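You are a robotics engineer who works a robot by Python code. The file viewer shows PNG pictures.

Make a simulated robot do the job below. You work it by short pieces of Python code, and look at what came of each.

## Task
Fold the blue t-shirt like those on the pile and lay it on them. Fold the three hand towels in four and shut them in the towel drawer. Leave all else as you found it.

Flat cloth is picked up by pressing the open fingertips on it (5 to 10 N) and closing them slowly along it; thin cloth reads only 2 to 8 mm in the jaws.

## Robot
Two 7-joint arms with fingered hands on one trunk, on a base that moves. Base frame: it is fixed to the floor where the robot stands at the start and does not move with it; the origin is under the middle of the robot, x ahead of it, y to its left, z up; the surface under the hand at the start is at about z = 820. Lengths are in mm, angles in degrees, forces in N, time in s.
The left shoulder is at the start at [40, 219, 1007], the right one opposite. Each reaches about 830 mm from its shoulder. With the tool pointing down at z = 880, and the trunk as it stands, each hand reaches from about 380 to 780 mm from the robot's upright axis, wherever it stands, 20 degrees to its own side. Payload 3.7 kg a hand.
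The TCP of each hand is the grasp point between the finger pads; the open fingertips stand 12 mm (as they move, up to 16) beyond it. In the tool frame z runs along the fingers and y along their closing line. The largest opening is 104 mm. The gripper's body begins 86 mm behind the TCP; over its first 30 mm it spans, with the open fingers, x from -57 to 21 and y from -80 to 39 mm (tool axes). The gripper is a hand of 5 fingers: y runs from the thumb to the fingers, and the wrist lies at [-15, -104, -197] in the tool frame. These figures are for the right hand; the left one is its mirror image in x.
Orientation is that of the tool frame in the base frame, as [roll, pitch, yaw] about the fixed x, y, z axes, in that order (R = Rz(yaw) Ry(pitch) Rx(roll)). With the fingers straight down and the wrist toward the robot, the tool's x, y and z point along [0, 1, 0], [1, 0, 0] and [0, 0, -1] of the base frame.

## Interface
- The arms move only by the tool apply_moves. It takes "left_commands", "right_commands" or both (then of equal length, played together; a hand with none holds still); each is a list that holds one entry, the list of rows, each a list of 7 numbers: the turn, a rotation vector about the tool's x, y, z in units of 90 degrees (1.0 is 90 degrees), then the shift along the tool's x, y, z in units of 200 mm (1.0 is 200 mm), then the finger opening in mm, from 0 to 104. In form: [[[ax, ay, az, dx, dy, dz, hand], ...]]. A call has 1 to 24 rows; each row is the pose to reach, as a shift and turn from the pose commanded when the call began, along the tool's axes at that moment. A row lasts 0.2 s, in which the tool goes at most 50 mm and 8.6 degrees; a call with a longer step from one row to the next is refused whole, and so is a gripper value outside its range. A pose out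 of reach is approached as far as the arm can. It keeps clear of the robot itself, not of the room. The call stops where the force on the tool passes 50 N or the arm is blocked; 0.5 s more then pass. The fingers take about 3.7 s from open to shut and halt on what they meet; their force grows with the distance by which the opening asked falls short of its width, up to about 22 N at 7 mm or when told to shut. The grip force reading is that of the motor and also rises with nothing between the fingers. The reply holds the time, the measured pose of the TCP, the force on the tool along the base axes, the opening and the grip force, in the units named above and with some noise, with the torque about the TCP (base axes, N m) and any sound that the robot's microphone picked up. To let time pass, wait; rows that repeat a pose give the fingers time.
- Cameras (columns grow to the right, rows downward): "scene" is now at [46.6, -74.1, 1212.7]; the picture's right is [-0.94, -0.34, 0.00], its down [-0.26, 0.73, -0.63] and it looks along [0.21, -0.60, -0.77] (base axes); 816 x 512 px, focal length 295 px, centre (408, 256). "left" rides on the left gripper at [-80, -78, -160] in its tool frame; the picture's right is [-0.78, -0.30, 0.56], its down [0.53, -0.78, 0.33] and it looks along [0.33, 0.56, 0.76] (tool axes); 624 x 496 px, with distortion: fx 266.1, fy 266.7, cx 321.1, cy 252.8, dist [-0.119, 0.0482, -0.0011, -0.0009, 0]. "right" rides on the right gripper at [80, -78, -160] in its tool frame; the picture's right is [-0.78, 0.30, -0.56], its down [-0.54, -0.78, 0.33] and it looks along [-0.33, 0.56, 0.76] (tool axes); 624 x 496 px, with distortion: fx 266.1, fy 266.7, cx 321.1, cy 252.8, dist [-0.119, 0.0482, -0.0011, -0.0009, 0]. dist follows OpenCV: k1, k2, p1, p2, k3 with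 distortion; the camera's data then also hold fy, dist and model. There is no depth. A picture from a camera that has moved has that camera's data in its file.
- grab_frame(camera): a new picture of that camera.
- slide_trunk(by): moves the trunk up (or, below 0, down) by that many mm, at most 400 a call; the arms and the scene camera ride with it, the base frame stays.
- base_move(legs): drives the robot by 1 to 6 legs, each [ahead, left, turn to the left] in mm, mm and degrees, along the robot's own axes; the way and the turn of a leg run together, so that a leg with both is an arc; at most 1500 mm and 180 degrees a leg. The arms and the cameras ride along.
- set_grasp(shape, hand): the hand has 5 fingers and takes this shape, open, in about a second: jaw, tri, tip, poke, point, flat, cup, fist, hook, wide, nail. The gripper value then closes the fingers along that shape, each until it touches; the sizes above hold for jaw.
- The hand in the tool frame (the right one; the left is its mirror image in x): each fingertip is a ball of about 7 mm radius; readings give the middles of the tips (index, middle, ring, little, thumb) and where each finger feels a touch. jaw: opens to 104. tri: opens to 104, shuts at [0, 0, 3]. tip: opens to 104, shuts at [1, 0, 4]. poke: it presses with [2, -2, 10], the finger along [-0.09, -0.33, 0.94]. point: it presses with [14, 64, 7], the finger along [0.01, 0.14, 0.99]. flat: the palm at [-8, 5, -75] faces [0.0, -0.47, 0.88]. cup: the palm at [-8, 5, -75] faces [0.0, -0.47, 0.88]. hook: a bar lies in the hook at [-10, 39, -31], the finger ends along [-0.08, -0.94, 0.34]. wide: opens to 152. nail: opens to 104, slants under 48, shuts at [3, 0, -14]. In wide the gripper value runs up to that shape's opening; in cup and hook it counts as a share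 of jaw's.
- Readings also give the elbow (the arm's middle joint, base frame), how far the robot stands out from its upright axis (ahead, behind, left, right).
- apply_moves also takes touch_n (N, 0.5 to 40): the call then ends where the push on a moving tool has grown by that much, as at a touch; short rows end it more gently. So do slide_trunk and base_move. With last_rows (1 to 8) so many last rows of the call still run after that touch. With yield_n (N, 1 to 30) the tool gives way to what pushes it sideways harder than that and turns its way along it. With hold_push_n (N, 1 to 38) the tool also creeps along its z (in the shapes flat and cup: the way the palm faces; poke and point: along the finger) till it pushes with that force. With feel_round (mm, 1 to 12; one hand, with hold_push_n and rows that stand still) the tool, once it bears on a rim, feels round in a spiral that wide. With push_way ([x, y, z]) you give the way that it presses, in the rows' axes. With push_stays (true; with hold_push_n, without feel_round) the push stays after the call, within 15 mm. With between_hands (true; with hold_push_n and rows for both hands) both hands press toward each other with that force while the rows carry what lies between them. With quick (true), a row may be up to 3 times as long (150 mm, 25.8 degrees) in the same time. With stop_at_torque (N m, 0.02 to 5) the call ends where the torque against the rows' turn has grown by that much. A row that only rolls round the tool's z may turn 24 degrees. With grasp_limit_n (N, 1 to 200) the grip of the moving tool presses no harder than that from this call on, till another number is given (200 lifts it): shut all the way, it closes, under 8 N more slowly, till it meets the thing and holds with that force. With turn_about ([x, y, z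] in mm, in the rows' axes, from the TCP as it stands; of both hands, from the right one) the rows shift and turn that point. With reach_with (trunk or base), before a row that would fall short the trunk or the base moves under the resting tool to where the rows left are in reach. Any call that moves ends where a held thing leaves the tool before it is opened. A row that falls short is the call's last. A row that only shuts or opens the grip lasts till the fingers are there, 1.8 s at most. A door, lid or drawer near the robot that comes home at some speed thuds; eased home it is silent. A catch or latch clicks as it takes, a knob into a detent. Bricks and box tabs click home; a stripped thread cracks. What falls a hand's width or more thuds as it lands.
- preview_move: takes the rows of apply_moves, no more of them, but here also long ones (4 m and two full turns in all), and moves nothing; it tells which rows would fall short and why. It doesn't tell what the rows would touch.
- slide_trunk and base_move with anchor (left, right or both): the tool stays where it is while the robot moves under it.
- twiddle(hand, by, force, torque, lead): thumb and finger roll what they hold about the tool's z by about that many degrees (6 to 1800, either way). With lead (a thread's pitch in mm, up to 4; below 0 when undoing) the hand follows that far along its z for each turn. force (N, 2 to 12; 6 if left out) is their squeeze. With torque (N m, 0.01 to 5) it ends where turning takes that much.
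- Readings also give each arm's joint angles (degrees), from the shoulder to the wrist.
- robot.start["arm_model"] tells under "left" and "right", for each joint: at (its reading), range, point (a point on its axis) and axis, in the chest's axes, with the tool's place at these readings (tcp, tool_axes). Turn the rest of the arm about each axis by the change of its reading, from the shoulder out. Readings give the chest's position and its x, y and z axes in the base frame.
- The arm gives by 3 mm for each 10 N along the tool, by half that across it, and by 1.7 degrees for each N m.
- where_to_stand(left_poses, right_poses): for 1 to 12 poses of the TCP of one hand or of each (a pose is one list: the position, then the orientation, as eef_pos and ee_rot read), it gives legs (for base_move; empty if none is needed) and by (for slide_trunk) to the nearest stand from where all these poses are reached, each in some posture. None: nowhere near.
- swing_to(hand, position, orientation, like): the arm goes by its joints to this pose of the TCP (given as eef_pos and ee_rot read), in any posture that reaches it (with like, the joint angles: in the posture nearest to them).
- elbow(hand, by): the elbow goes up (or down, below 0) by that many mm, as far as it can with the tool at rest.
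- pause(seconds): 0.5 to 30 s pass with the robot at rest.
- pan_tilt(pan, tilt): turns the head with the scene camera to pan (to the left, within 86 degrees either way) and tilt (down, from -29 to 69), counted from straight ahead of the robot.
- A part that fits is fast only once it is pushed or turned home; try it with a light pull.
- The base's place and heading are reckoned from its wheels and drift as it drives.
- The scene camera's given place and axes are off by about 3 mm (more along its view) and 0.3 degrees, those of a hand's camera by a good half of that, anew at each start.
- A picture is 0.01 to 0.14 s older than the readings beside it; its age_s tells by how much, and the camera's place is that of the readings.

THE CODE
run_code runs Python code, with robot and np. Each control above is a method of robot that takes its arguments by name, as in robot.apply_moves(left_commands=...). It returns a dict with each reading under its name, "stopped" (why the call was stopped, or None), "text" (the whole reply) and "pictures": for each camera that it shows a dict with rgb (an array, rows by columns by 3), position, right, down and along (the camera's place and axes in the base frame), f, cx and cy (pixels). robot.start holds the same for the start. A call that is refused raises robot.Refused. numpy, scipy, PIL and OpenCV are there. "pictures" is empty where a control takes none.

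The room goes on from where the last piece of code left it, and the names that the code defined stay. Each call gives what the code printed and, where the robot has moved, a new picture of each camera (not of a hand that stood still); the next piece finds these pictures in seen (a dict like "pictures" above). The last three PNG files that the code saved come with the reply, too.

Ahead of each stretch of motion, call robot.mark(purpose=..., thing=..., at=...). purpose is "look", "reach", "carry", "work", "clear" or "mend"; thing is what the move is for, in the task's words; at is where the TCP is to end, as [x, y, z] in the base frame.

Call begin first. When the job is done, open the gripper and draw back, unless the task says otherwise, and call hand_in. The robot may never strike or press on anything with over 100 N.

Request:
begin()

```text
The code runs in /workdir/runs/start0.
t: 0.0
left_eef_pos: [588.0, -31.1, 874.9]
left_ee_rot: [179.7, -0.2, 89.6]
left_force: [0.0, 0.0, 0.0]
left_moment: [0.0, 0.0, 0.0]
left_grip_width: 103.5
left_gripper_force: 0.1
left_shape: jaw
left_fingertips: [[-6.8, 58.1, 2.8], [10.6, 58.9, 4.0], [27.2, 59.8, -0.2], [42.8, 56.6, -19.1], [-0.3, -59.6, 2.3]]
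left_joint angles: [75.1, 1.3, -53.9, 76.5, 30.9, -98.7, 51.8]
left_elbow: [350.0, 210.0, 937.1]
right_eef_pos: [298.8, -393.1, 836.9]
right_ee_rot: [-180.0, 0.4, 90.1]
right_force: [0.0, 0.0, 0.0]
right_moment: [0.0, 0.0, 0.0]
right_grip_width: 103.8
right_gripper_force: 0.0
right_shape: jaw
right_fingertips: [[5.3, 57.9, 2.8], [-10.6, 58.9, 4.0], [-28.1, 59.6, -0.8], [-42.1, 56.8, -18.7], [-1.0, -58.4, 1.6]]
right_joint angles: [11.7, 145.6, -44.8, 140.9, 52.2, -4.7, 73.4]
right_elbow: [2.9, -409.7, 1258.1]
trunk travel left (down, up): [-244.0, 227.0]
robot x, y, heading: [0.2, -0.8, -0.2]
stands out: [660.0, 420.0, 280.0, 490.0]
chest position: [0.8, -1.5, 1006.5]
chest axes: [[1.0, 0.0, -0.0008], [0.0, 1.0, 0.0018], [0.0008, -0.0018, 1.0]]
head pan, tilt: [-70.4, 50.6]
at 0 s; pictures: scene, right, left
```

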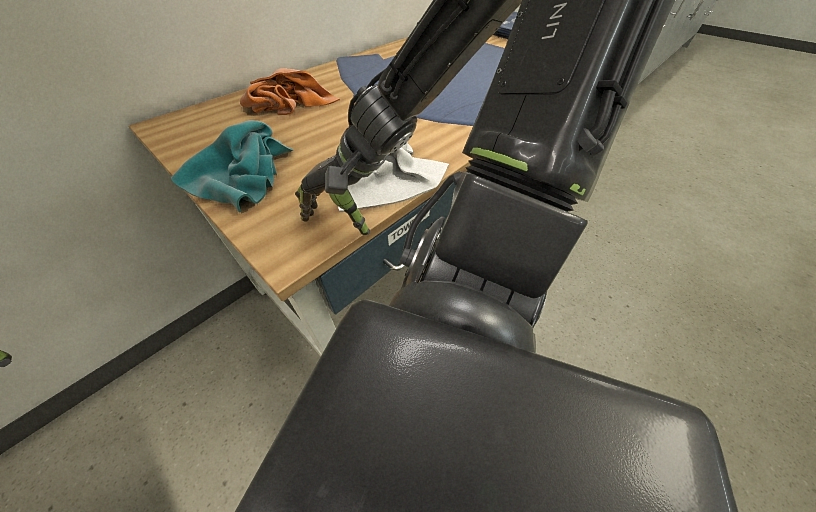

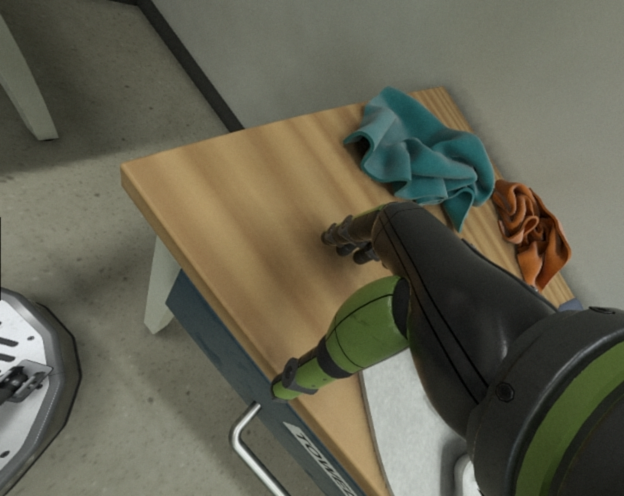

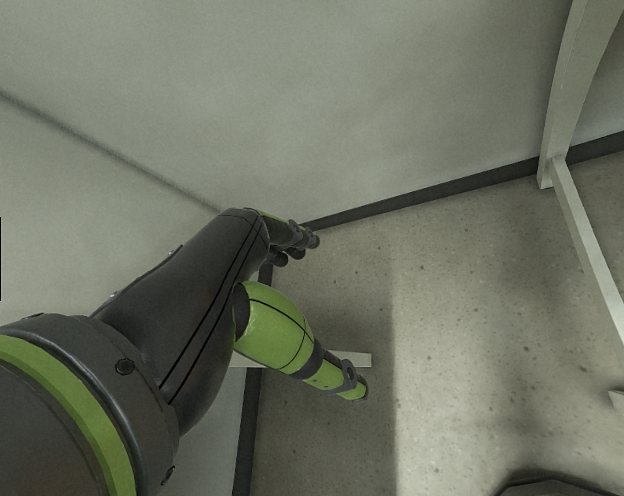

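```python
import json, numpy as np
from PIL import Image
s=robot.start
for k,v in s.items():
    if k=='pictures':
        for c,p in v.items():
            print(c,{a:(b if a!='rgb' else b.shape) for a,b in p.items()})
    else: print(k,v)
print([m for m in dir(robot) if not m.startswith('_')])
Image.fromarray(s['pictures']['scene']['rgb']).resize((1632,1024),Image.LANCZOS).save('s0.png')
```

```text
stopped None
text t: 0.0
left_eef_pos: [588.0, -31.1, 874.9]
left_ee_rot: [179.7, -0.2, 89.6]
left_force: [0.0, 0.0, 0.0]
left_moment: [0.0, 0.0, 0.0]
left_grip_width: 103.5
left_gripper_force: 0.1
left_shape: jaw
left_fingertips: [[-6.8, 58.1, 2.8], [10.6, 58.9, 4.0], [27.2, 59.8, -0.2], [42.8, 56.6, -19.1], [-0.3, -59.6, 2.3]]
left_joint angles: [75.1, 1.3, -53.9, 76.5, 30.9, -98.7, 51.8]
left_elbow: [350.0, 210.0, 937.1]
right_eef_pos: [298.8, -393.1, 836.9]
right_ee_rot: [-180.0, 0.4, 90.1]
right_force: [0.0, 0.0, 0.0]
right_moment: [0.0, 0.0, 0.0]
right_grip_width: 103.8
right_gripper_force: 0.0
right_shape: jaw
right_fingertips: [[5.3, 57.9, 2.8], [-10.6, 58.9, 4.0], [-28.1, 59.6, -0.8], [-42.1, 56.8, -18.7], [-1.0, -58.4, 1.6]]
right_joint angles: [11.7, 145.6, -44.8, 140.9, 52.2, -4.7, 73.4]
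right_elbow: [2.9, -409.7, 1258.1]
trunk travel left (down, up): [-244.0, 227.0]
robot x, y, heading: [0.2, -0.8, -0.2]
stands out: [660.0, 420.0, 280.0, 490.0]
chest position: [0.8, -1.5, 1006.5]
chest axes: [[1.0, 0.0, -0.0008], [0.0, 1.0, 0.0018], [0.0008, -0.0018, 1.0]]
head pan, tilt: [-70.4, 50.6]
t 0.0
left_eef_pos [588.0, -31.1, 874.9]
left_ee_rot [179.7, -0.2, 89.6]
left_force [0.0, 0.0, 0.0]
left_moment [0.0, 0.0, 0.0]
left_grip_width 103.5
left_gripper_force 0.1
left_shape jaw
left_fingertips [[-6.8, 58.1, 2.8], [10.6, 58.9, 4.0], [27.2, 59.8, -0.2], [42.8, 56.6, -19.1], [-0.3, -59.6, 2.3]]
left_joint angles [75.1, 1.3, -53.9, 76.5, 30.9, -98.7, 51.8]
left_elbow [350.0, 210.0, 937.1]
right_eef_pos [298.8, -393.1, 836.9]
right_ee_rot [-180.0, 0.4, 90.1]
right_force [0.0, 0.0, 0.0]
right_moment [0.0, 0.0, 0.0]
right_grip_width 103.8
right_gripper_force 0.0
right_shape jaw
right_fingertips [[5.3, 57.9, 2.8], [-10.6, 58.9, 4.0], [-28.1, 59.6, -0.8], [-42.1, 56.8, -18.7], [-1.0, -58.4, 1.6]]
right_joint angles [11.7, 145.6, -44.8, 140.9, 52.2, -4.7, 73.4]
right_elbow [2.9, -409.7, 1258.1]
trunk travel left (down, up) [-244.0, 227.0]
robot x, y, heading [0.2, -0.8, -0.2]
stands out [660.0, 420.0, 280.0, 490.0]
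chest position [0.8, -1.5, 1006.5]
chest axes [[1.0, 0.0, -0.0008], [0.0, 1.0, 0.0018], [0.0008, -0.0018, 1.0]]
head pan, tilt [-70.4, 50.6]
scene {'position': array([  46.6,  -74.1, 1212.7]), 'right': array([-9.419e-01, -3.359e-01,  1.000e-04]), 'down': array([-0.2599,  0.7285, -0.6339]), 'along': array([ 0.2128, -0.597 , -0.7735]), 'f': 295.3, 'cx': 408.0, 'cy': 256.0, 'age_s': 0.053, 'rgb': (512, 816, 3)}
right {'position': array([ 221.5, -311.6,  996.5]), 'right': array([ 0.2971, -0.7712,  0.5629]), 'down': array([-0.7761, -0.5385, -0.3282]), 'along': array([ 0.5563, -0.3393, -0.7586]), 'f': 266.1, 'cx': 321.1, 'cy': 252.8, 'fy': 266.7, 'dist': array([-0.119 ,  0.0482, -0.0011, -0.0009,  0.    ]), 'model': 'radial', 'age_s': 0.035, 'rgb': (496, 624, 3)}
left {'position': array([ 509. , -112.9, 1034.2]), 'right': array([-0.2994, -0.7726, -0.5599]), 'down': array([-0.771 ,  0.5416, -0.335 ]), 'along': array([ 0.5621,  0.3314, -0.7578]), 'f': 266.1, 'cx': 321.1, 'cy': 252.8, 'fy': 266.7, 'dist': array([-0.119 ,  0.0482, -0.0011, -0.0009,  0.    ]), 'model': 'radial', 'age_s': 0.044, 'rgb': (496, 624, 3)}
arm_model {'left': {'at': [75.11, 1.31, -53.88, 76.52, 30.9, -98.66, 51.8], 'range': [[-66.0, 170.0], [-23.0, 147.0], [-147.0, 147.0], [2.0, 144.0], [-164.0, 164.0], [-115.0, 115.0], [-172.0, 172.0]], 'point': [[39.3, 152.4, 0.3], [39.3, 220.9, 0.2], [131.2, 223.1, -24.2], [349.2, 211.9, -69.7], [403.7, 143.1, -31.3], [481.2, -12.0, 66.4], [514.6, -12.3, 22.7]], 'axis': [[0.0, -1.0, 0.0018], [0.2563, 0.0017, 0.9666], [-0.9663, -0.0224, 0.2563], [-0.194, -0.5907, -0.7832], [-0.3895, 0.7792, -0.4911], [-0.6288, -0.6146, -0.4763], [-0.6067, 0.0046, 0.7949]], 'slides': [False, False, False, False, False, False, False], 'tcp': [586.8, -27.9, -130.1], 'tool_axes': [[0.0066, 1.0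, -0.0008], [1.0, -0.0066, 0.0061], [0.0061, -0.0008, -1.0]]}, 'right': {'at': [11.67, 145.57, -44.77, 140.91, 52.18, -4.69, 73.38], 'range': [[-66.0, 170.0], [-23.0, 147.0], [-147.0, 147.0], [2.0, 144.0], [-164.0, 164.0], [-115.0, 115.0], [-172.0, 172.0]], 'point': [[39.3, -148.8, 0.9], [39.3, -217.4, 1.0], [23.3, -271.0, 78.0], [1.7, -407.9, 252.6], [69.6, -417.3, 185.7], [192.9, -403.2, 30.0], [226.1, -403.6, -13.8]], 'axis': [[0.0, -1.0, 0.0018], [-0.9792, -0.0004, -0.2029], [-0.1674, -0.564, 0.8086], [0.6081, 0.5865, 0.5349], [0.6192, 0.0712, -0.782], [0.7653, -0.2777, 0.5807], [0.6028, -0.0073, -0.7979]], 'slides': [False, False, False, False, False, False, False], 'tcp': [297.6, -390.1, -167.2], 'tool_axes': [[-0.0025, 0.9999, -0.0111], [1.0, 0.0025, 0.0012], [0.0012, -0.0111, -0.9999]]}}
['Refused', 'start']
at 0 s; pictures: s0.png
```

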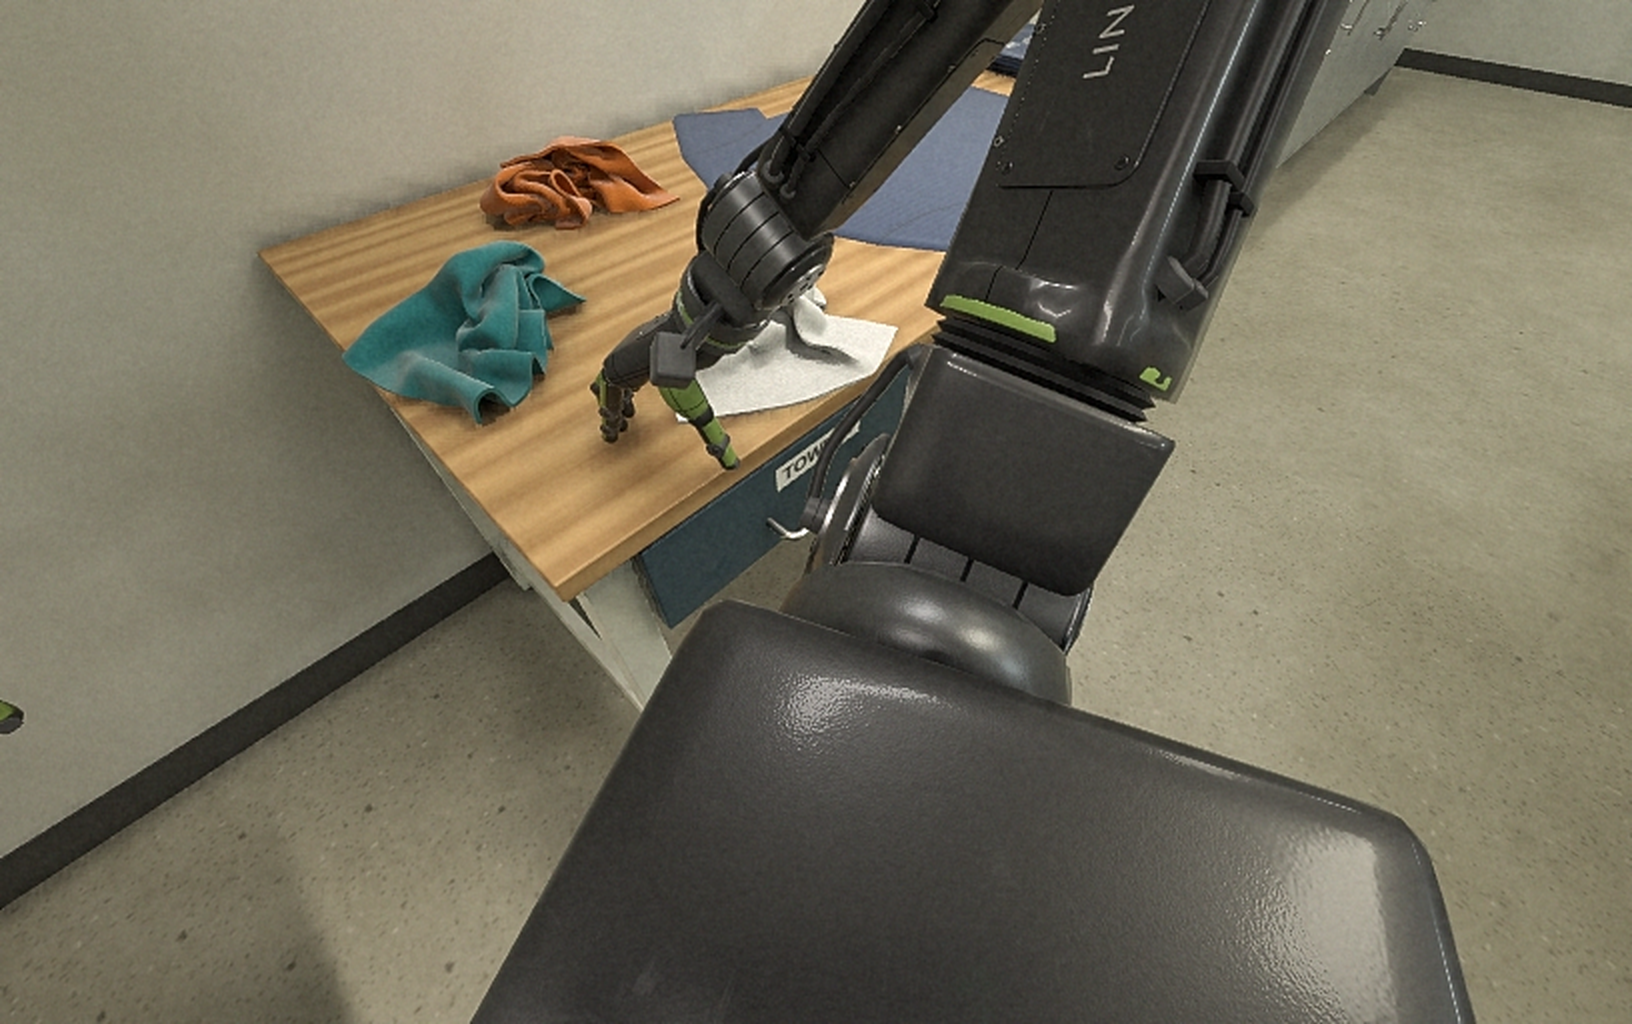

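```python
import cv2, math
from scipy.spatial.transform import Rotation as Rot
np.set_printoptions(precision=1,suppress=True,linewidth=160)
def ray(p,u,v):
    if 'dist' in p:
        K=np.array([[p['f'],0,p['cx']],[0,p['fy'],p['cy']],[0,0,1.]])
        x,y=cv2.undistortPointsIter(np.array([[[u,v]]],float),K,np.array(p['dist'],float),None,None,(cv2.TERM_CRITERIA_COUNT|cv2.TERM_CRITERIA_EPS,50,1e-9))[0,0]
    else:
        x=(u-p['cx'])/p['f']; y=(v-p['cy'])/p['f']
    d=np.array(p['right'])*x+np.array(p['down'])*y+np.array(p['along'])
    return np.array(p['position'],float),d/np.linalg.norm(d)
def hit(p,u,v,z=820.):
    o,d=ray(p,u,v); return o+d*(z-o[2])/d[2]
def proj(p,P):
    P=np.asarray(P,float); q=P-np.array(p['position'])
    X=q@np.array(p['right']);Y=q@np.array(p['down']);Z=q@np.array(p['along'])
    x=X/Z;y=Y/Z
    if 'dist' in p:
        k1,k2,p1,p2,k3=p['dist']; r2=x*x+y*y
        s=1+k1*r2+k2*r2*r2+k3*r2**3
        xd=x*s+2*p1*x*y+p2*(r2+2*x*x); yd=y*s+p1*(r2+2*y*y)+2*p2*x*y
        u=p['f']*xd+p['cx']; v=p['fy']*yd+p['cy']
        u=np.where(r2>4,-1e4,u)
    else:
        u=p['f']*x+p['cx']; v=p['f']*y+p['cy']
    u=np.where(Z>1,u,-1e4)
    return np.stack([u,v],-1)
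def tri(obs):
    A=np.zeros((3,3));b=np.zeros(3)
    for p,u,v in obs:
        o,d=ray(p,u,v);M=np.eye(3)-np.outer(d,d);A+=M;b+=M@o
    X=np.linalg.solve(A,b)
    return X,[float(np.linalg.norm(np.cross(X-ray(p,u,v)[0],ray(p,u,v)[1]))) for p,u,v in obs]
P0=robot.start['pictures']
sc=P0['scene'];rc=P0['right']
for n,(u,v) in dict(FL=(279,294),BL=(130,126),front=(467,166),back=(403,39),teal=(235,165),orange=(288,92),white=(400,180),shirt1=(337,58),shirt2=(470,125),pile=(505,33)).items():
    print(n,hit(sc,u,v))
print(hit(rc,122,165),hit(rc,443,86))
print(tri([(sc,279,294),(rc,122,165)]),tri([(sc,130,126),(rc,443,86)]))
print(tri([(sc,384,261),(rc,256,406)]))
```

```text
FL [ 317.9 -237.8  820. ]
BL [1010.6 -551.7  820. ]
front [ 116.9 -673.8  820. ]
back [  582.3 -1512.1   820. ]
teal [ 620.3 -498.4  820. ]
orange [ 736.  -880.1  820. ]
white [ 243. -573.  820.]
shirt1 [  738.  -1206.3   820. ]
shirt2 [ 150.6 -864.4  820. ]
pile [  179.4 -1749.3   820. ]
[ 317.1 -236.9  820. ] [1025.3 -548.2  820. ]
(array([ 316.7, -237.3,  821.2]), [0.28367585149693353, 0.28367585149680175]) (array([ 981.8, -536.4,  830.6]), [1.5166186530445918, 1.516618653044638])
(array([ 226.3, -429. ,  715.8]), [1.8190342784341782, 1.8190342784342193])
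at 0 s; pictures: none, as the robot has not moved
```

```python
def show(r,keys=('t','stopped','left_eef_pos','left_ee_rot','left_force','left_grip_width','left_gripper_force','right_eef_pos','right_ee_rot','right_force','right_grip_width','right_gripper_force','robot x, y, heading')):
    print(' | '.join(f"{k}={r.get(k)}" for k in keys if k in r))
robot.mark(purpose="look",thing="table with t-shirt, pile and towels",at=[299,-393,1037])
r=robot.slide_trunk(by=200); show(r)
a=robot.grab_frame(camera='scene'); 
print(a.keys())
Pa=a['pictures']['scene']
Image.fromarray(Pa['rgb']).resize((1632,1024),Image.LANCZOS).save('a.png')
r=robot.pan_tilt(pan=-15,tilt=40); print(r['text'])
```

```text
t=3.0 | stopped=None | left_eef_pos=[588.4, -31.6, 1074.5] | left_ee_rot=[179.8, -0.2, 89.6] | left_force=[-0.4, 0.0, -0.2] | left_grip_width=103.5 | left_gripper_force=0.0 | right_eef_pos=[298.5, -392.9, 1036.7] | right_ee_rot=[-179.9, 0.4, 90.1] | right_force=[-0.2, -0.2, 0.1] | right_grip_width=103.8 | right_gripper_force=0.0 | robot x, y, heading=[0.2, -0.8, -0.2]
dict_keys(['stopped', 'text', 'taken', 'pictures'])
t: 4.6
left_eef_pos: [588.6, -31.7, 1074.9]
left_ee_rot: [179.8, -0.2, 89.6]
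left_force: [-0.1, 0.2, -0.1]
left_moment: [-0.03, -0.02, -0.01]
left_grip_width: 103.5
left_gripper_force: 0.0
left_shape: jaw
left_fingertips: [[-6.8, 58.1, 2.8], [10.6, 58.9, 4.0], [27.2, 59.8, -0.2], [42.8, 56.6, -19.1], [-0.3, -59.6, 2.3]]
left_joint angles: [75.2, 1.2, -53.8, 76.6, 30.8, -98.9, 51.8]
left_elbow: [350.1, 209.9, 1137.0]
right_eef_pos: [298.6, -393.1, 1036.9]
right_ee_rot: [-179.9, 0.4, 90.1]
right_force: [-0.1, -0.1, 0.2]
right_moment: [0.01, 0.0, 0.0]
right_grip_width: 103.8
right_gripper_force: 0.1
right_shape: jaw
right_fingertips: [[5.3, 57.9, 2.8], [-10.6, 58.9, 4.0], [-28.1, 59.6, -0.8], [-42.1, 56.8, -18.7], [-1.0, -58.4, 1.6]]
right_joint angles: [11.9, 145.9, -45.0, 141.1, 53.2, -4.4, 72.4]
right_elbow: [0.9, -408.9, 1459.1]
trunk travel left (down, up): [-444.0, 27.0]
robot x, y, heading: [0.2, -0.8, -0.2]
stands out: [670.0, 310.0, 280.0, 490.0]
chest position: [2.0, -2.1, 1205.8]
chest axes: [[1.0, 0.0, -0.0017], [0.0, 1.0, 0.0018], [0.0017, -0.0018, 1.0]]
head pan, tilt: [-15.1, 40.0]
at 5 s; pictures: scene, right, left, a.png
```

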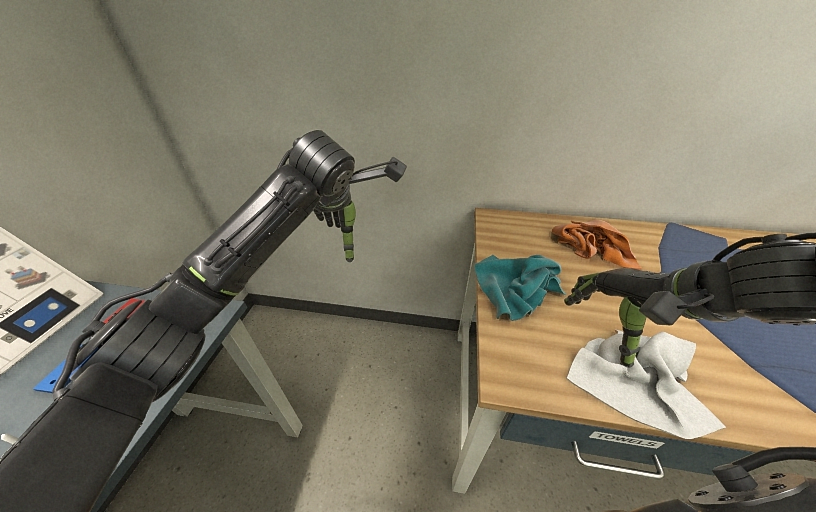

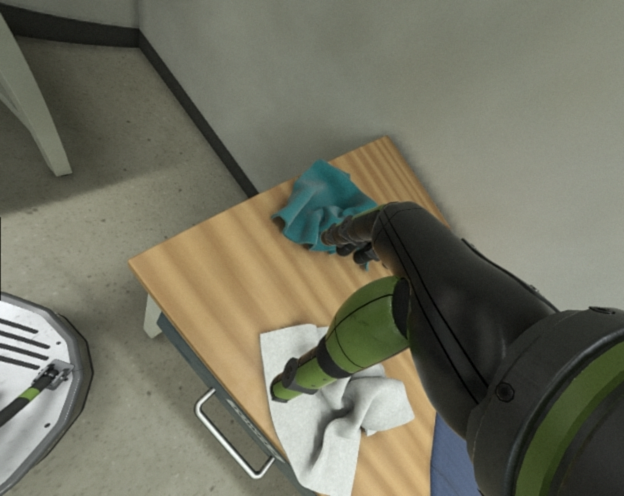

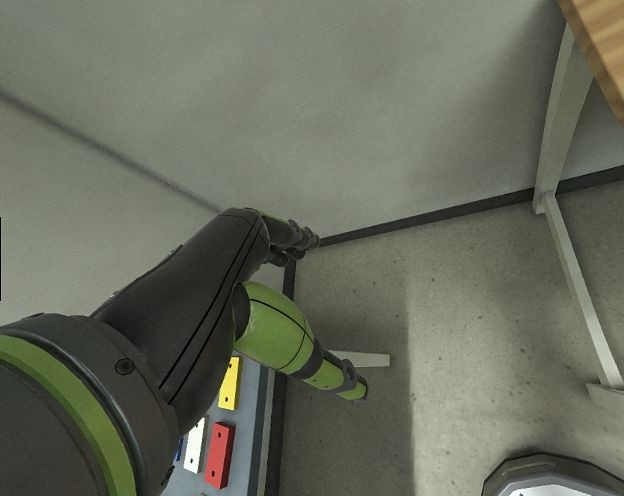

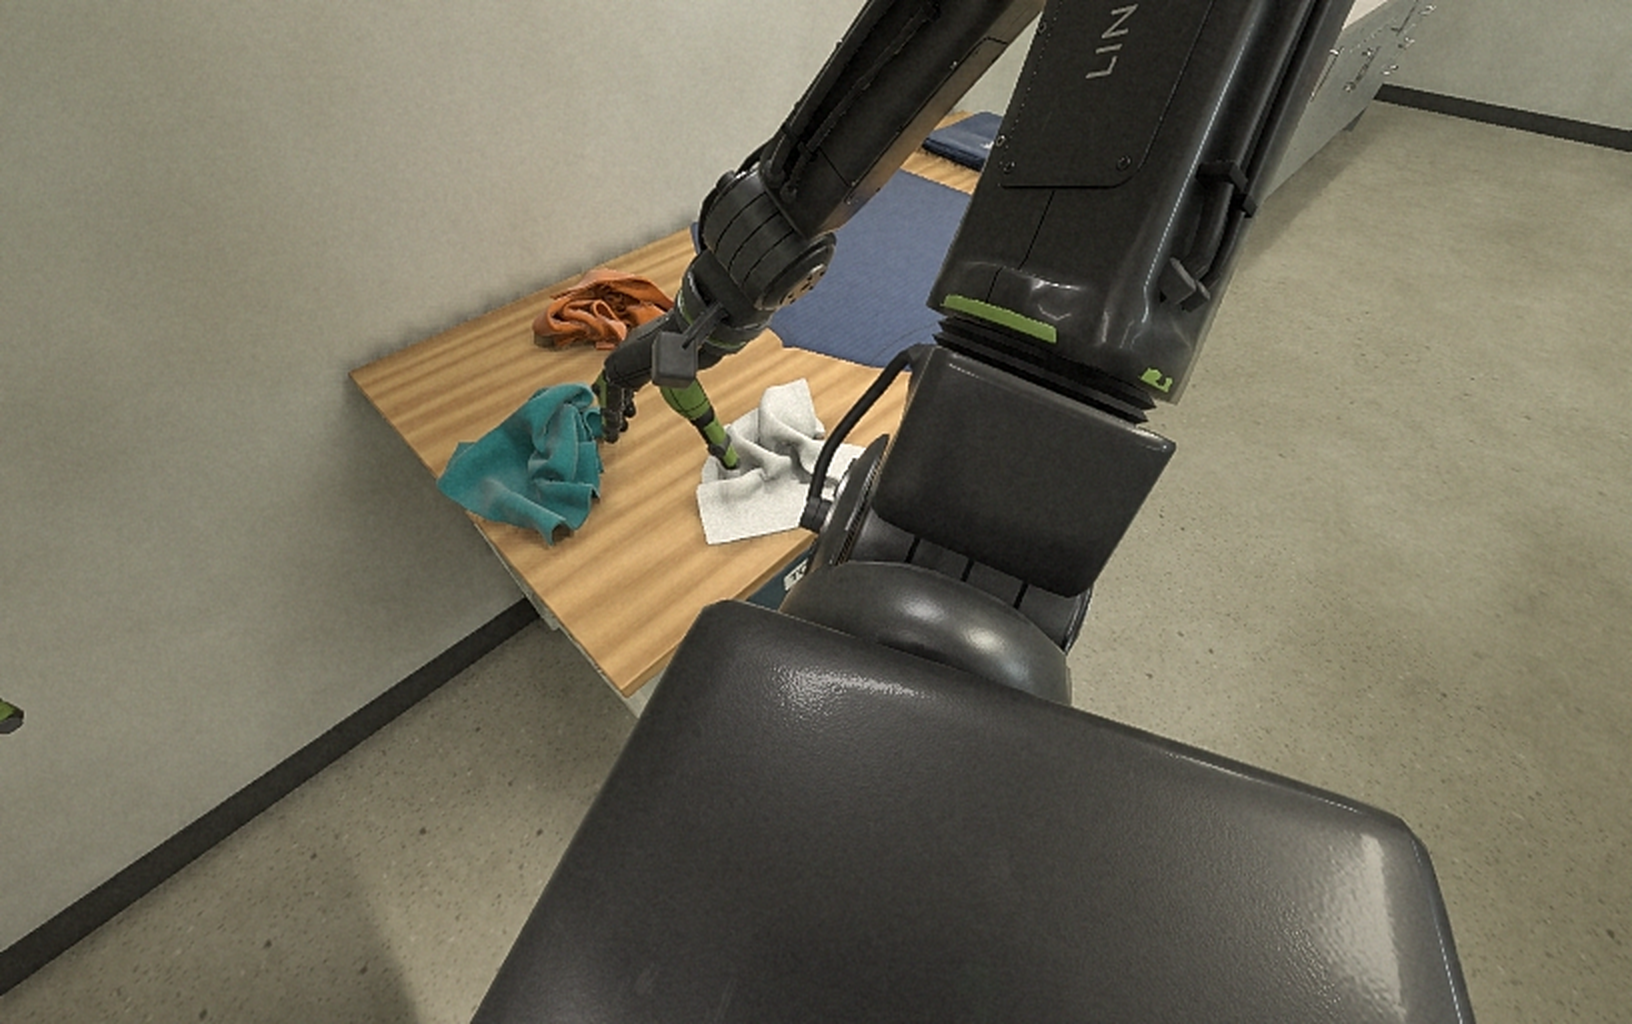

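```python
Pb=seen['scene']; Rb=seen['right']; Lb=seen['left']
print(tri([(sc,279,294),(P0['right'],122,165),(Pa,313,347),(Pb,479,403),(Rb,129,260)]))
print(tri([(sc,130,126),(P0['right'],443,86),(Pa,175,187),(Pb,476,208),(Rb,386,136)]))
for uv in [(479,403),(476,208),(760,448),(816,236),(640,221)]:
    print(uv,hit(Pb,*uv))
# base rim from two heights
print('rim',tri([(P0['right'],81,372),(Rb,92,368)]))
print('handle', tri([(Pb,579,461),(Rb,196,408)]), tri([(Pb,661,476),(Rb,255,477)]))
print('leg',hit(Pb,460,493,0),hit(Pb,298,437,0),hit(Pb,458,328,0),hit(Pb,250,305,0))
AM=robot.start['arm_model']
def fk(side,q):
    m=AM[side]; R=np.eye(3); t=np.zeros(3); pts=[];axs=[]
    for i in range(7):
        p=np.array(m['point'][i]);a=np.array(m['axis'][i]);a=a/np.linalg.norm(a)
        pts.append(R@p+t);axs.append(R@a)
        Ri=Rot.from_rotvec(a*np.radians(q[i]-m['at'][i])).as_matrix()
        t=t+R@(p-Ri@p);R=R@Ri
    return R@np.array(m['tcp'])+t, R@np.array(m['tool_axes']).T, np.array(pts),np.array(axs)
for sd in ('left','right'):
    p,R,pts,axs=fk(sd,[0,0,0,0,0,0,0]); print(sd,p);print(np.round(R,2).tolist());print(pts);print(np.round(axs,2).tolist())
```

```text
(array([ 319.6, -236.3,  815.4]), [3.240380852906632, 1.258502591832182, 3.7954575946519777, 5.721804257498858, 1.5788125259066548])
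(array([1000.2, -543.1,  825.3]), [3.1595896643622843, 2.242482690463365, 1.8836595803786977, 3.405389055164837, 2.239775178793656])
(479, 403) [ 321.1 -229.9  820. ]
(476, 208) [1013.3 -547.7  820. ]
(760, 448) [ 116.7 -682.9  820. ]
(816, 236) [  533.3 -1601.1   820. ]
(640, 221) [  768.5 -1093.6   820. ]
rim (array([ 156.9, -217.6,   95.3]), [2.3434433073367007, 2.34344330733669])
handle (array([ 197. , -424.7,  697.7]), [4.789732481646724, 4.7897324816466575]) (array([ 132.8, -560.2,  708.4]), [3.457500796606216, 3.4575007966061375])
leg [ 323.5 -288.9   -0. ] [687.1 314.6   0. ] [1035.8 -575.7    0. ] [1538.8  615.7    0. ]
left [   4.8  204.5 -830.1]
[[0.0, 0.8, -0.6], [1.0, -0.0, -0.0], [-0.0, -0.6, -0.8]]
[[  39.3  152.4    0.3]
 [  39.3  220.9    0.2]
 [  39.4  220.8  -94.9]
 [  59.6  220.4 -317. ]
 [  39.7  220.3 -410.7]
 [  39.8  219.9 -609.7]
 [  39.9  219.8 -664.7]]
[[0.0, -1.0, 0.0], [1.0, -0.0, 0.0], [-0.0, 0.0, 1.0], [-0.0, -1.0, 0.0], [-0.0, 0.0, 1.0], [-0.0, -1.0, 0.0], [-0.0, 0.0, 1.0]]
right [   4.5 -204.  -829.4]
[[-0.0, 0.8, -0.6], [1.0, -0.0, -0.0], [-0.0, -0.6, -0.8]]
[[  39.3 -148.8    0.9]
 [  39.3 -217.4    1. ]
 [  39.3 -217.7  -94.2]
 [  59.5 -218.  -316.2]
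 [  39.6 -218.2 -409.9]
 [  39.7 -218.6 -609. ]
 [  39.7 -218.7 -663.9]]
[[0.0, -1.0, 0.0], [-1.0, -0.0, -0.0], [0.0, -0.0, -1.0], [0.0, -1.0, 0.0], [0.0, -0.0, -1.0], [-0.0, -1.0, 0.0], [0.0, -0.0, -1.0]]
at 5 s; pictures: none, as the robot has not moved
```

```python
from scipy.optimize import least_squares
TF=dict(O=np.array([319.,-234.,0]),a=-24.5)
def Rz(a): return Rot.from_euler('z',a,degrees=True).as_matrix()
def Rx(a): return Rot.from_euler('x',a,degrees=True).as_matrix()
def Ry(a): return Rot.from_euler('y',a,degrees=True).as_matrix()
def T2B(p): return np.asarray(p,float)@Rz(TF['a']).T+TF['O']
def B2T(p): return (np.asarray(p,float)-TF['O'])@Rz(TF['a'])
R0=np.array([[0,1,0],[1,0,0],[0,0,-1.]])
def ori(yaw=0,pitch=0,roll=0):
    """tool orientation in the table frame. yaw: heading of thumb->fingers line; pitch>0: fingers lean to point ahead"""
    return Rz(yaw)@Ry(-pitch)@Rx(roll)@R0
def eul(R): return Rot.from_matrix(R).as_euler('xyz',degrees=True)
def mat(e): return Rot.from_euler('xyz',e,degrees=True).as_matrix()
ST={}
def upd(r):
    global ST
    if 'left_eef_pos' in r: ST=r
    return r
upd(r)
def pose(sd):
    return B2T(ST[sd+'_eef_pos']), Rz(TF['a']).T@mat(ST[sd+'_ee_rot'])
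def ypr(R):
    M=R@R0.T; e=Rot.from_matrix(M).as_euler('ZYX',degrees=True); return np.array([e[0],-e[1],e[2]])
def basepose():
    x,y,h=ST['robot x, y, heading']; p=B2T([x,y,0]); return np.array([p[0],p[1],h-TF['a']])
def st():
    print('t',ST['t'],'stop',ST['stopped'],'base',basepose(),'chest z',ST['chest position'][2])
    for sd in ('left','right'):
        p,R=pose(sd); print(' ',sd,p,ypr(R),'F',np.array(ST[sd+'_force'])@Rz(TF['a']),'w',ST[sd+'_grip_width'],'gf',ST[sd+'_gripper_force'],ST[sd+'_shape'],'q',np.round(ST[sd+'_joint angles']).astype(int).tolist(),'elb',B2T(ST[sd+'_elbow']))
def ik(sd,p,R,q0,w=0.02):
    m=AM[sd]; lo=np.array([a for a,b in m['range']])+2;hi=np.array([b for a,b in m['range']])-2
    q0=np.clip(np.array(q0,float),lo+.1,hi-.1)
    def f(q):
        pp,RR,_,_=fk(sd,q)
        return np.r_[pp-p,Rot.from_matrix(RR@R.T).as_rotvec()*400,(q-q0)*w]
    s=least_squares(f,q0,bounds=(lo,hi))
    e=f(s.x); return s.x,np.linalg.norm(e[:3]),np.degrees(np.linalg.norm(e[3:6])/400)
def ortho(p,X=(-100,850),Y=(100,-1900),z=820,s=0.8,grid=100,name=None):
    xs=np.arange(X[1],X[0],-1/s);ys=np.arange(Y[0],Y[1],-1/s)
    G=np.stack(list(np.meshgrid(xs,ys,indexing='ij'))+[np.full((len(xs),len(ys)),z)],-1)
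    uv=proj(p,T2B(G)).astype(np.float32)
    im=cv2.remap(p['rgb'],uv[...,0],uv[...,1],cv2.INTER_CUBIC)
    raw=im.copy()
    if grid:
        ov=im.copy()
        for x in range(int(np.ceil(X[0]/grid))*grid,int(X[1])+1,grid):
            v=int(round((X[1]-x)*s));cv2.line(ov,(0,v),(im.shape[1],v),(255,255,255),1)
        for y in range(int(np.ceil(Y[1]/grid))*grid,int(Y[0])+1,grid):
            u=int(round((Y[0]-y)*s));cv2.line(ov,(u,0),(u,im.shape[0]),(255,255,255),1)
        im=cv2.addWeighted(ov,0.25,im,0.75,0)
        for x in range(int(np.ceil(X[0]/grid))*grid,int(X[1])+1,grid):
            v=int(round((X[1]-x)*s));cv2.putText(im,str(x),(2,v-2),0,0.45,(255,255,0),1,cv2.LINE_AA)
        for y in range(int(np.ceil(Y[1]/grid))*grid,int(Y[0])+1,grid):
            u=int(round((Y[0]-y)*s));cv2.putText(im,str(y),(u+2,12),0,0.45,(255,255,0),1,cv2.LINE_AA)
    if name: Image.fromarray(im).save(name)
    return raw
ortho(Pb,X=(-100,850),Y=(100,-1300),s=1.0,name='o.png')
st()
for sd,sg in (('left',1),('right',-1)):
    for P in ([500,330*sg,-170],[480,300*sg,-200],[600,200*sg,-385],[450,200*sg,-385],[700,200*sg,-250],[750,200*sg,-185]):
        q,e,ea=ik(sd,np.array(P,float),ori(0),[30,45,-30,80,30,-40,20]); print(sd,P,q,round(e,1),round(ea,1),fk(sd,q)[2][3])
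```

```text
t 4.6 stop None base [-386.8   80.    24.3] chest z 1205.8
  left [ 161.4  295.9 1074.9] [24.1  0.2  0.2] F [-0.2  0.1 -0.1] w 103.5 gf 0.0 jaw q [75, 1, -54, 77, 31, -99, 52] elb [-155.8  416.8 1137. ]
  right [  47.4 -153.2 1036.9] [24.6 -0.1 -0.4] F [-0.  -0.1  0.2] w 103.8 gf 0.1 jaw q [12, 146, -45, 141, 53, -4, 72] elb [-216.9 -291.1 1459.1]
left [500, 330, -170] [ 45.5  57.9 -26.4 111.2  54.7 -88.1  31.7] 0.0 0.0 [ 177.4  484.8 -110.6]
left [480, 300, -200] [ 40.1  57.3 -27.6 118.   50.4 -87.3  38. ] 0.0 0.0 [ 168.4  482.5 -125.8]
left [600, 200, -385] [ 38.7  25.4 -38.6  79.9  22.6 -66.6  31.5] 0.0 0.0 [ 234.3  345.2 -217.8]
left [450, 200, -385] [ 16.7  37.7 -35.2 115.6  16.  -76.6  43.9] 0.0 0.0 [ 129.1  405.5 -242.4]
left [700, 200, -250] [ 63.9  16.4 -38.   55.4  30.2 -71.4  20. ] 0.0 0.0 [ 322.6  298.7 -120.9]
left [750, 200, -185] [ 82.4   5.5 -34.6  22.1  30.7 -63.8   7.9] 0.0 0.0 [355.5 240.  -25.3]
right [500, -330, -170] [ 45.1  58.4 -26.1 110.9  55.1 -87.5  31.4] 0.0 0.0 [ 175.  -483.2 -108.4]
right [480, -300, -200] [ 39.6  57.8 -27.3 117.8  50.8 -86.6  37.7] 0.0 0.0 [ 165.7 -481.2 -123.2]
right [600, -200, -385] [ 38.6  25.6 -38.5  79.8  23.  -66.2  31.3] 0.0 0.0 [ 233.4 -343.9 -216.5]
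right [450, -200, -385] [ 16.4  38.1 -34.9 115.5  16.4 -76.   43.9] 0.0 0.0 [ 127.7 -404.6 -240.1]
right [700, -200, -250] [ 63.8  16.7 -37.8  55.4  30.5 -71.2  19.8] 0.0 0.0 [ 322.  -297.3 -120.3]
right [750, -200, -185] [ 82.2   5.9 -34.4  22.2  31.  -63.8   7.6] 0.0 0.0 [ 355.3 -238.5  -25.2]
at 5 s; pictures: o.png
```

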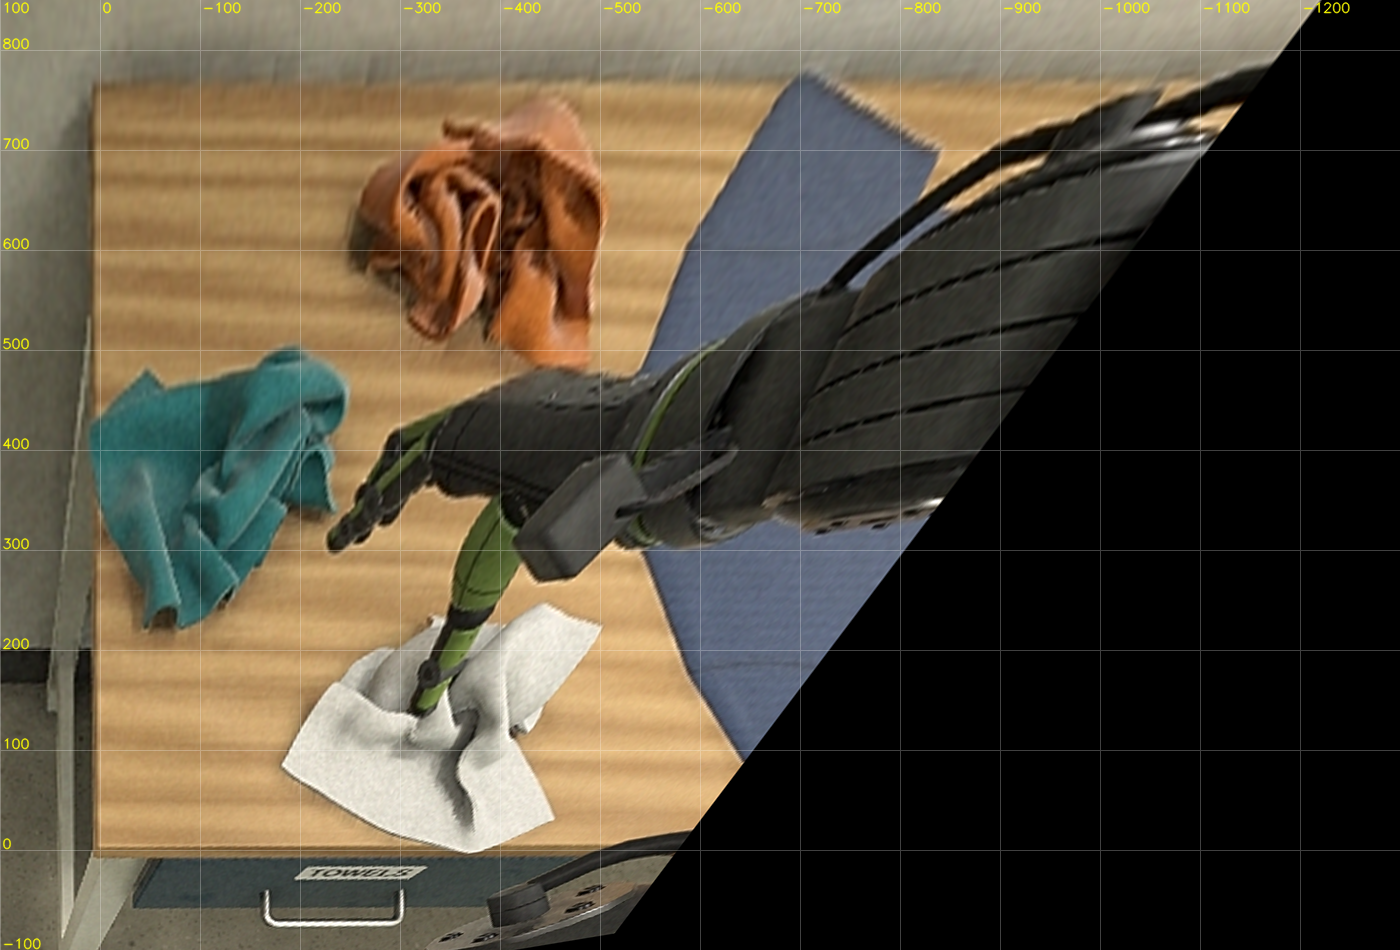

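```python
from scipy.spatial.transform import Slerp
from scipy.interpolate import PchipInterpolator
GR={'left':104.,'right':104.}
def cmdpose(sd):
    return pose(sd)
def mkrows(sd,seq,start=None):
    p0,Rr=start if start is not None else cmdpose(sd)
    rows=[]
    for p,R,g in seq:
        rv=Rot.from_matrix(Rr.T@R).as_rotvec()/(np.pi/2); d=Rr.T@(np.asarray(p,float)-p0)/200
        rows.append([float(x) for x in (*rv,*d,g)])
    return rows
def plan(wps,step=40,astep=7,n=None,ease=True):
    """wps: {side:[(p,R,g),...]} equal numbers of waypoints; smooth synchronous path"""
    sides=list(wps); W={}
    for sd in sides:
        p,R=cmdpose(sd); L=[(p,R,GR[sd])]
        for w in wps[sd]:
            L.append((L[-1][0] if w[0] is None else np.array(w[0],float),L[-1][1] if w[1] is None else w[1],L[-1][2] if w[2] is None else float(w[2])))
        W[sd]=L
    m=len(W[sides[0]]); dt=[]
    for i in range(1,m):
        dt.append(max(max(np.linalg.norm(W[sd][i][0]-W[sd][i-1][0])/step,np.degrees(Rot.from_matrix(W[sd][i][1]@W[sd][i-1][1].T).magnitude())/astep,0.05) for sd in sides))
    t=np.r_[0,np.cumsum(dt)]
    N=n or max(1,int(np.ceil(t[-1]+(1 if ease and t[-1]>2 else 0))))
    while True:
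        u=np.linspace(0,1,N+1)
        if ease and N>=4:
            v=np.ones(N);v[0]=v[-1]=0.5;u=np.r_[0,np.cumsum(v)]/v.sum()
        ts=np.clip(u*t[-1],0,t[-1]); out={};ok=True
        for sd in sides:
            Pp=np.array([w[0] for w in W[sd]])
            ps=PchipInterpolator(t,Pp)(ts)
            Rs=Slerp(t,Rot.from_matrix([w[1] for w in W[sd]]))(ts)
            gs=np.interp(ts,t,[w[2] for w in W[sd]])
            if np.linalg.norm(np.diff(ps,axis=0),axis=1).max()>47.5 or np.degrees((Rs[1:]*Rs[:-1].inv()).magnitude()).max()>8.1: ok=False
            out[sd]=[(ps[i],Rs[i].as_matrix(),gs[i]) for i in range(1,N+1)]
        if ok: return out
        N+=1
def tell(r):
    known=('t:','left_','right_','trunk travel','robot x','stands out','chest ','head pan')
    ex=[l for l in r['text'].split('\n') if not l.startswith(known)]
    if ex: print('  >>',' / '.join(ex))
def run(seqs,**kw):
    N=len(next(iter(seqs.values()))); k=int(np.ceil(N/24)); cuts=np.linspace(0,N,k+1).round().astype(int)
    for a,b in zip(cuts[:-1],cuts[1:]):
        args={sd+'_commands':[mkrows(sd,s[a:b])] for sd,s in seqs.items()}
        r=upd(robot.apply_moves(**args,**kw)); tell(r)
        for sd,s in seqs.items(): GR[sd]=float(s[b-1][2])
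        if r['stopped']: print('STOPPED',r['stopped']); break
    return r
def move(left=None,right=None,step=40,astep=7,n=None,ease=True,**kw):
    wps={sd:w for sd,w in (('left',left),('right',right)) if w is not None}
    return run(plan(wps,step,astep,n,ease),**kw)
def preview(left=None,right=None):
    args={sd+'_commands':[mkrows(sd,[(p,R,GR[sd] if g is None else g) for p,R,g in w])] for sd,w in (('left',left),('right',right)) if w is not None}
    r=robot.preview_move(**args); print(r['text']); return r
def mark(purpose,thing,at): robot.mark(purpose=purpose,thing=thing,at=[float(round(x)) for x in T2B(at)])
def leg_to(X,Y,h,frm=None):
    b=basepose() if frm is None else np.array(frm,float)
    d=(Rz(b[2]).T@np.array([X-b[0],Y-b[1],0]))[:2]; th=np.radians(h-b[2])
    if abs(th)>1e-3:
        V=np.array([[np.sin(th),-(1-np.cos(th))],[1-np.cos(th),np.sin(th)]])/th; d=np.linalg.solve(V,d)
    return [float(d[0]),float(d[1]),float(h-b[2])]
legs=[leg_to(-390,-100,0),leg_to(-390,-1000,0,frm=(-390,-100,0))]
print(legs)
mark('reach','blue t-shirt',[90,-1350,1040])
r=upd(robot.base_move(legs=legs)); tell(r); st()
b=basepose()
r=move(left=[([b[0]+480,b[1]+370,1060],ori(0),104)],right=[([b[0]+480,b[1]-370,1060],ori(0),104)]); st()
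r=upd(robot.pan_tilt(pan=0,tilt=48))
```

```text
[[-41.319892139955506, -176.61441967510854, -24.3], [0.0, -900.0, 0.0]]
t 11.3 stop None base [-401.  -992.8   -0.1] chest z 1206.0
  left [  186.  -1024.6  1074.8] [-0.5  0.2  0.2] F [-0.   0.1  0. ] w 103.5 gf 0.0 jaw q [75, 2, -54, 77, 31, -99, 52] elb [ -52.2 -782.2 1135.9]
  right [ -103.8 -1386.4  1037.1] [-0.  -0.1 -0.4] F [-0.  -0.2  0.1] w 103.8 gf 0.0 jaw q [12, 146, -45, 141, 53, -5, 72] elb [ -401.4 -1400.4  1459. ]
  >> left joints allow a turn about the tool's z of: [180.0, -160.0] / right joints allow a turn about the tool's z of: [150.0, -180.0]
t 14.8 stop None base [-401.  -992.5   -0.1] chest z 1206.1
  left [  77.2 -621.  1060.3] [-0.   0.2  0. ] F [-0.3  0.3  0. ] w 103.8 gf 0.1 jaw q [55, 74, -39, 112, 68, -77, 32] elb [-272.  -471.2 1164.1]
  right [   77.7 -1360.8  1061.4] [ 0.1 -0.1 -0.1] F [-0.2  0.   0.1] w 103.8 gf 0.0 jaw q [-19, 133, 1, 112, 98, -25, 40] elb [ -274.5 -1442.7  1406.1]
at 16 s; pictures: scene, right, left
```

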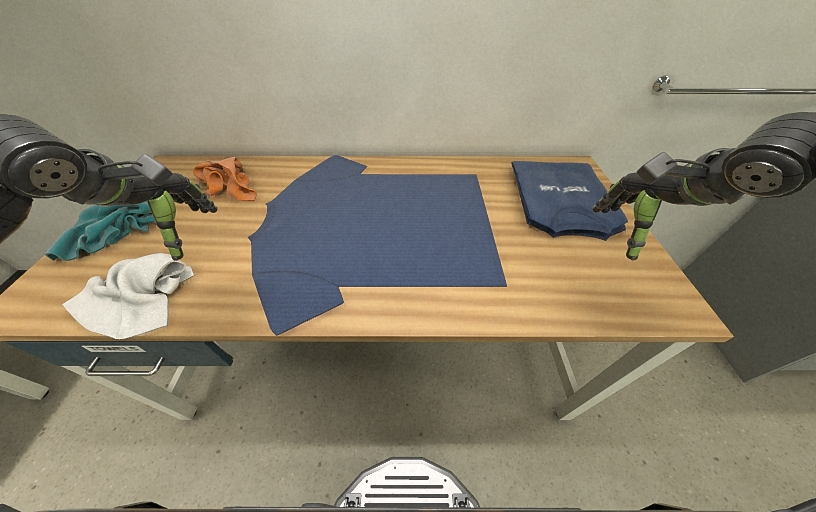

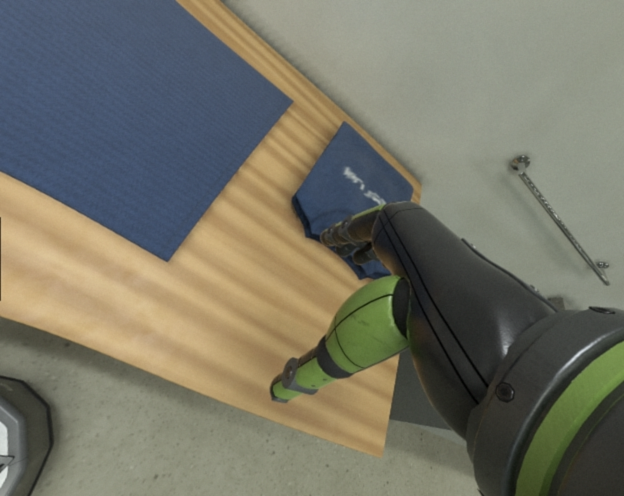

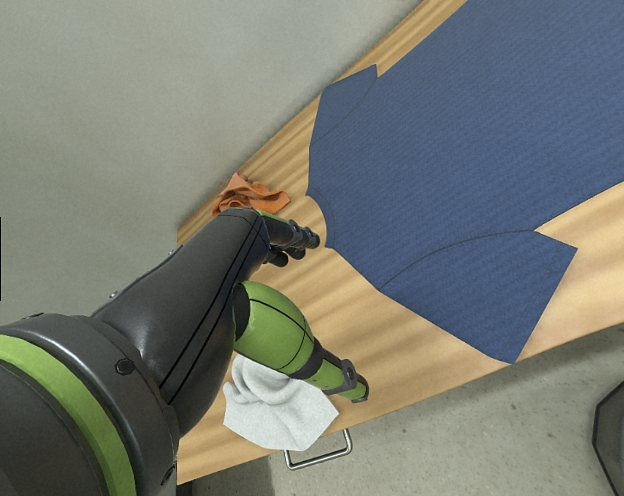

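```python
def grab(cam='scene',n=4):
    ps=[robot.grab_frame(camera=cam)['pictures'][cam] for i in range(n)]
    p=dict(ps[-1]); p['rgb']=np.clip(np.mean([q['rgb'].astype(float) for q in ps],0),0,255).round().astype(np.uint8)
    for k in ('position','right','down','along'): p[k]=np.mean([q[k] for q in ps],0)
    return p
def crop(p,box,s,name,gamma=1.0):
    im=Image.fromarray((255*(p['rgb']/255.)**gamma).astype(np.uint8)).crop(box); im.resize((int(im.width*s),int(im.height*s)),Image.BICUBIC).save(name)
S1=grab('scene',6);R1=grab('right',6);L1=grab('left',6)
ortho(S1,X=(-100,850),Y=(100,-1900),s=0.85,name='o.png')
crop(S1,(490,140,660,260),8,'p1.png',0.7)
crop(R1,(270,100,440,300),6,'p2.png',0.7)
```

```text
at 16 s; pictures: o.png, p1.png, p2.png
```

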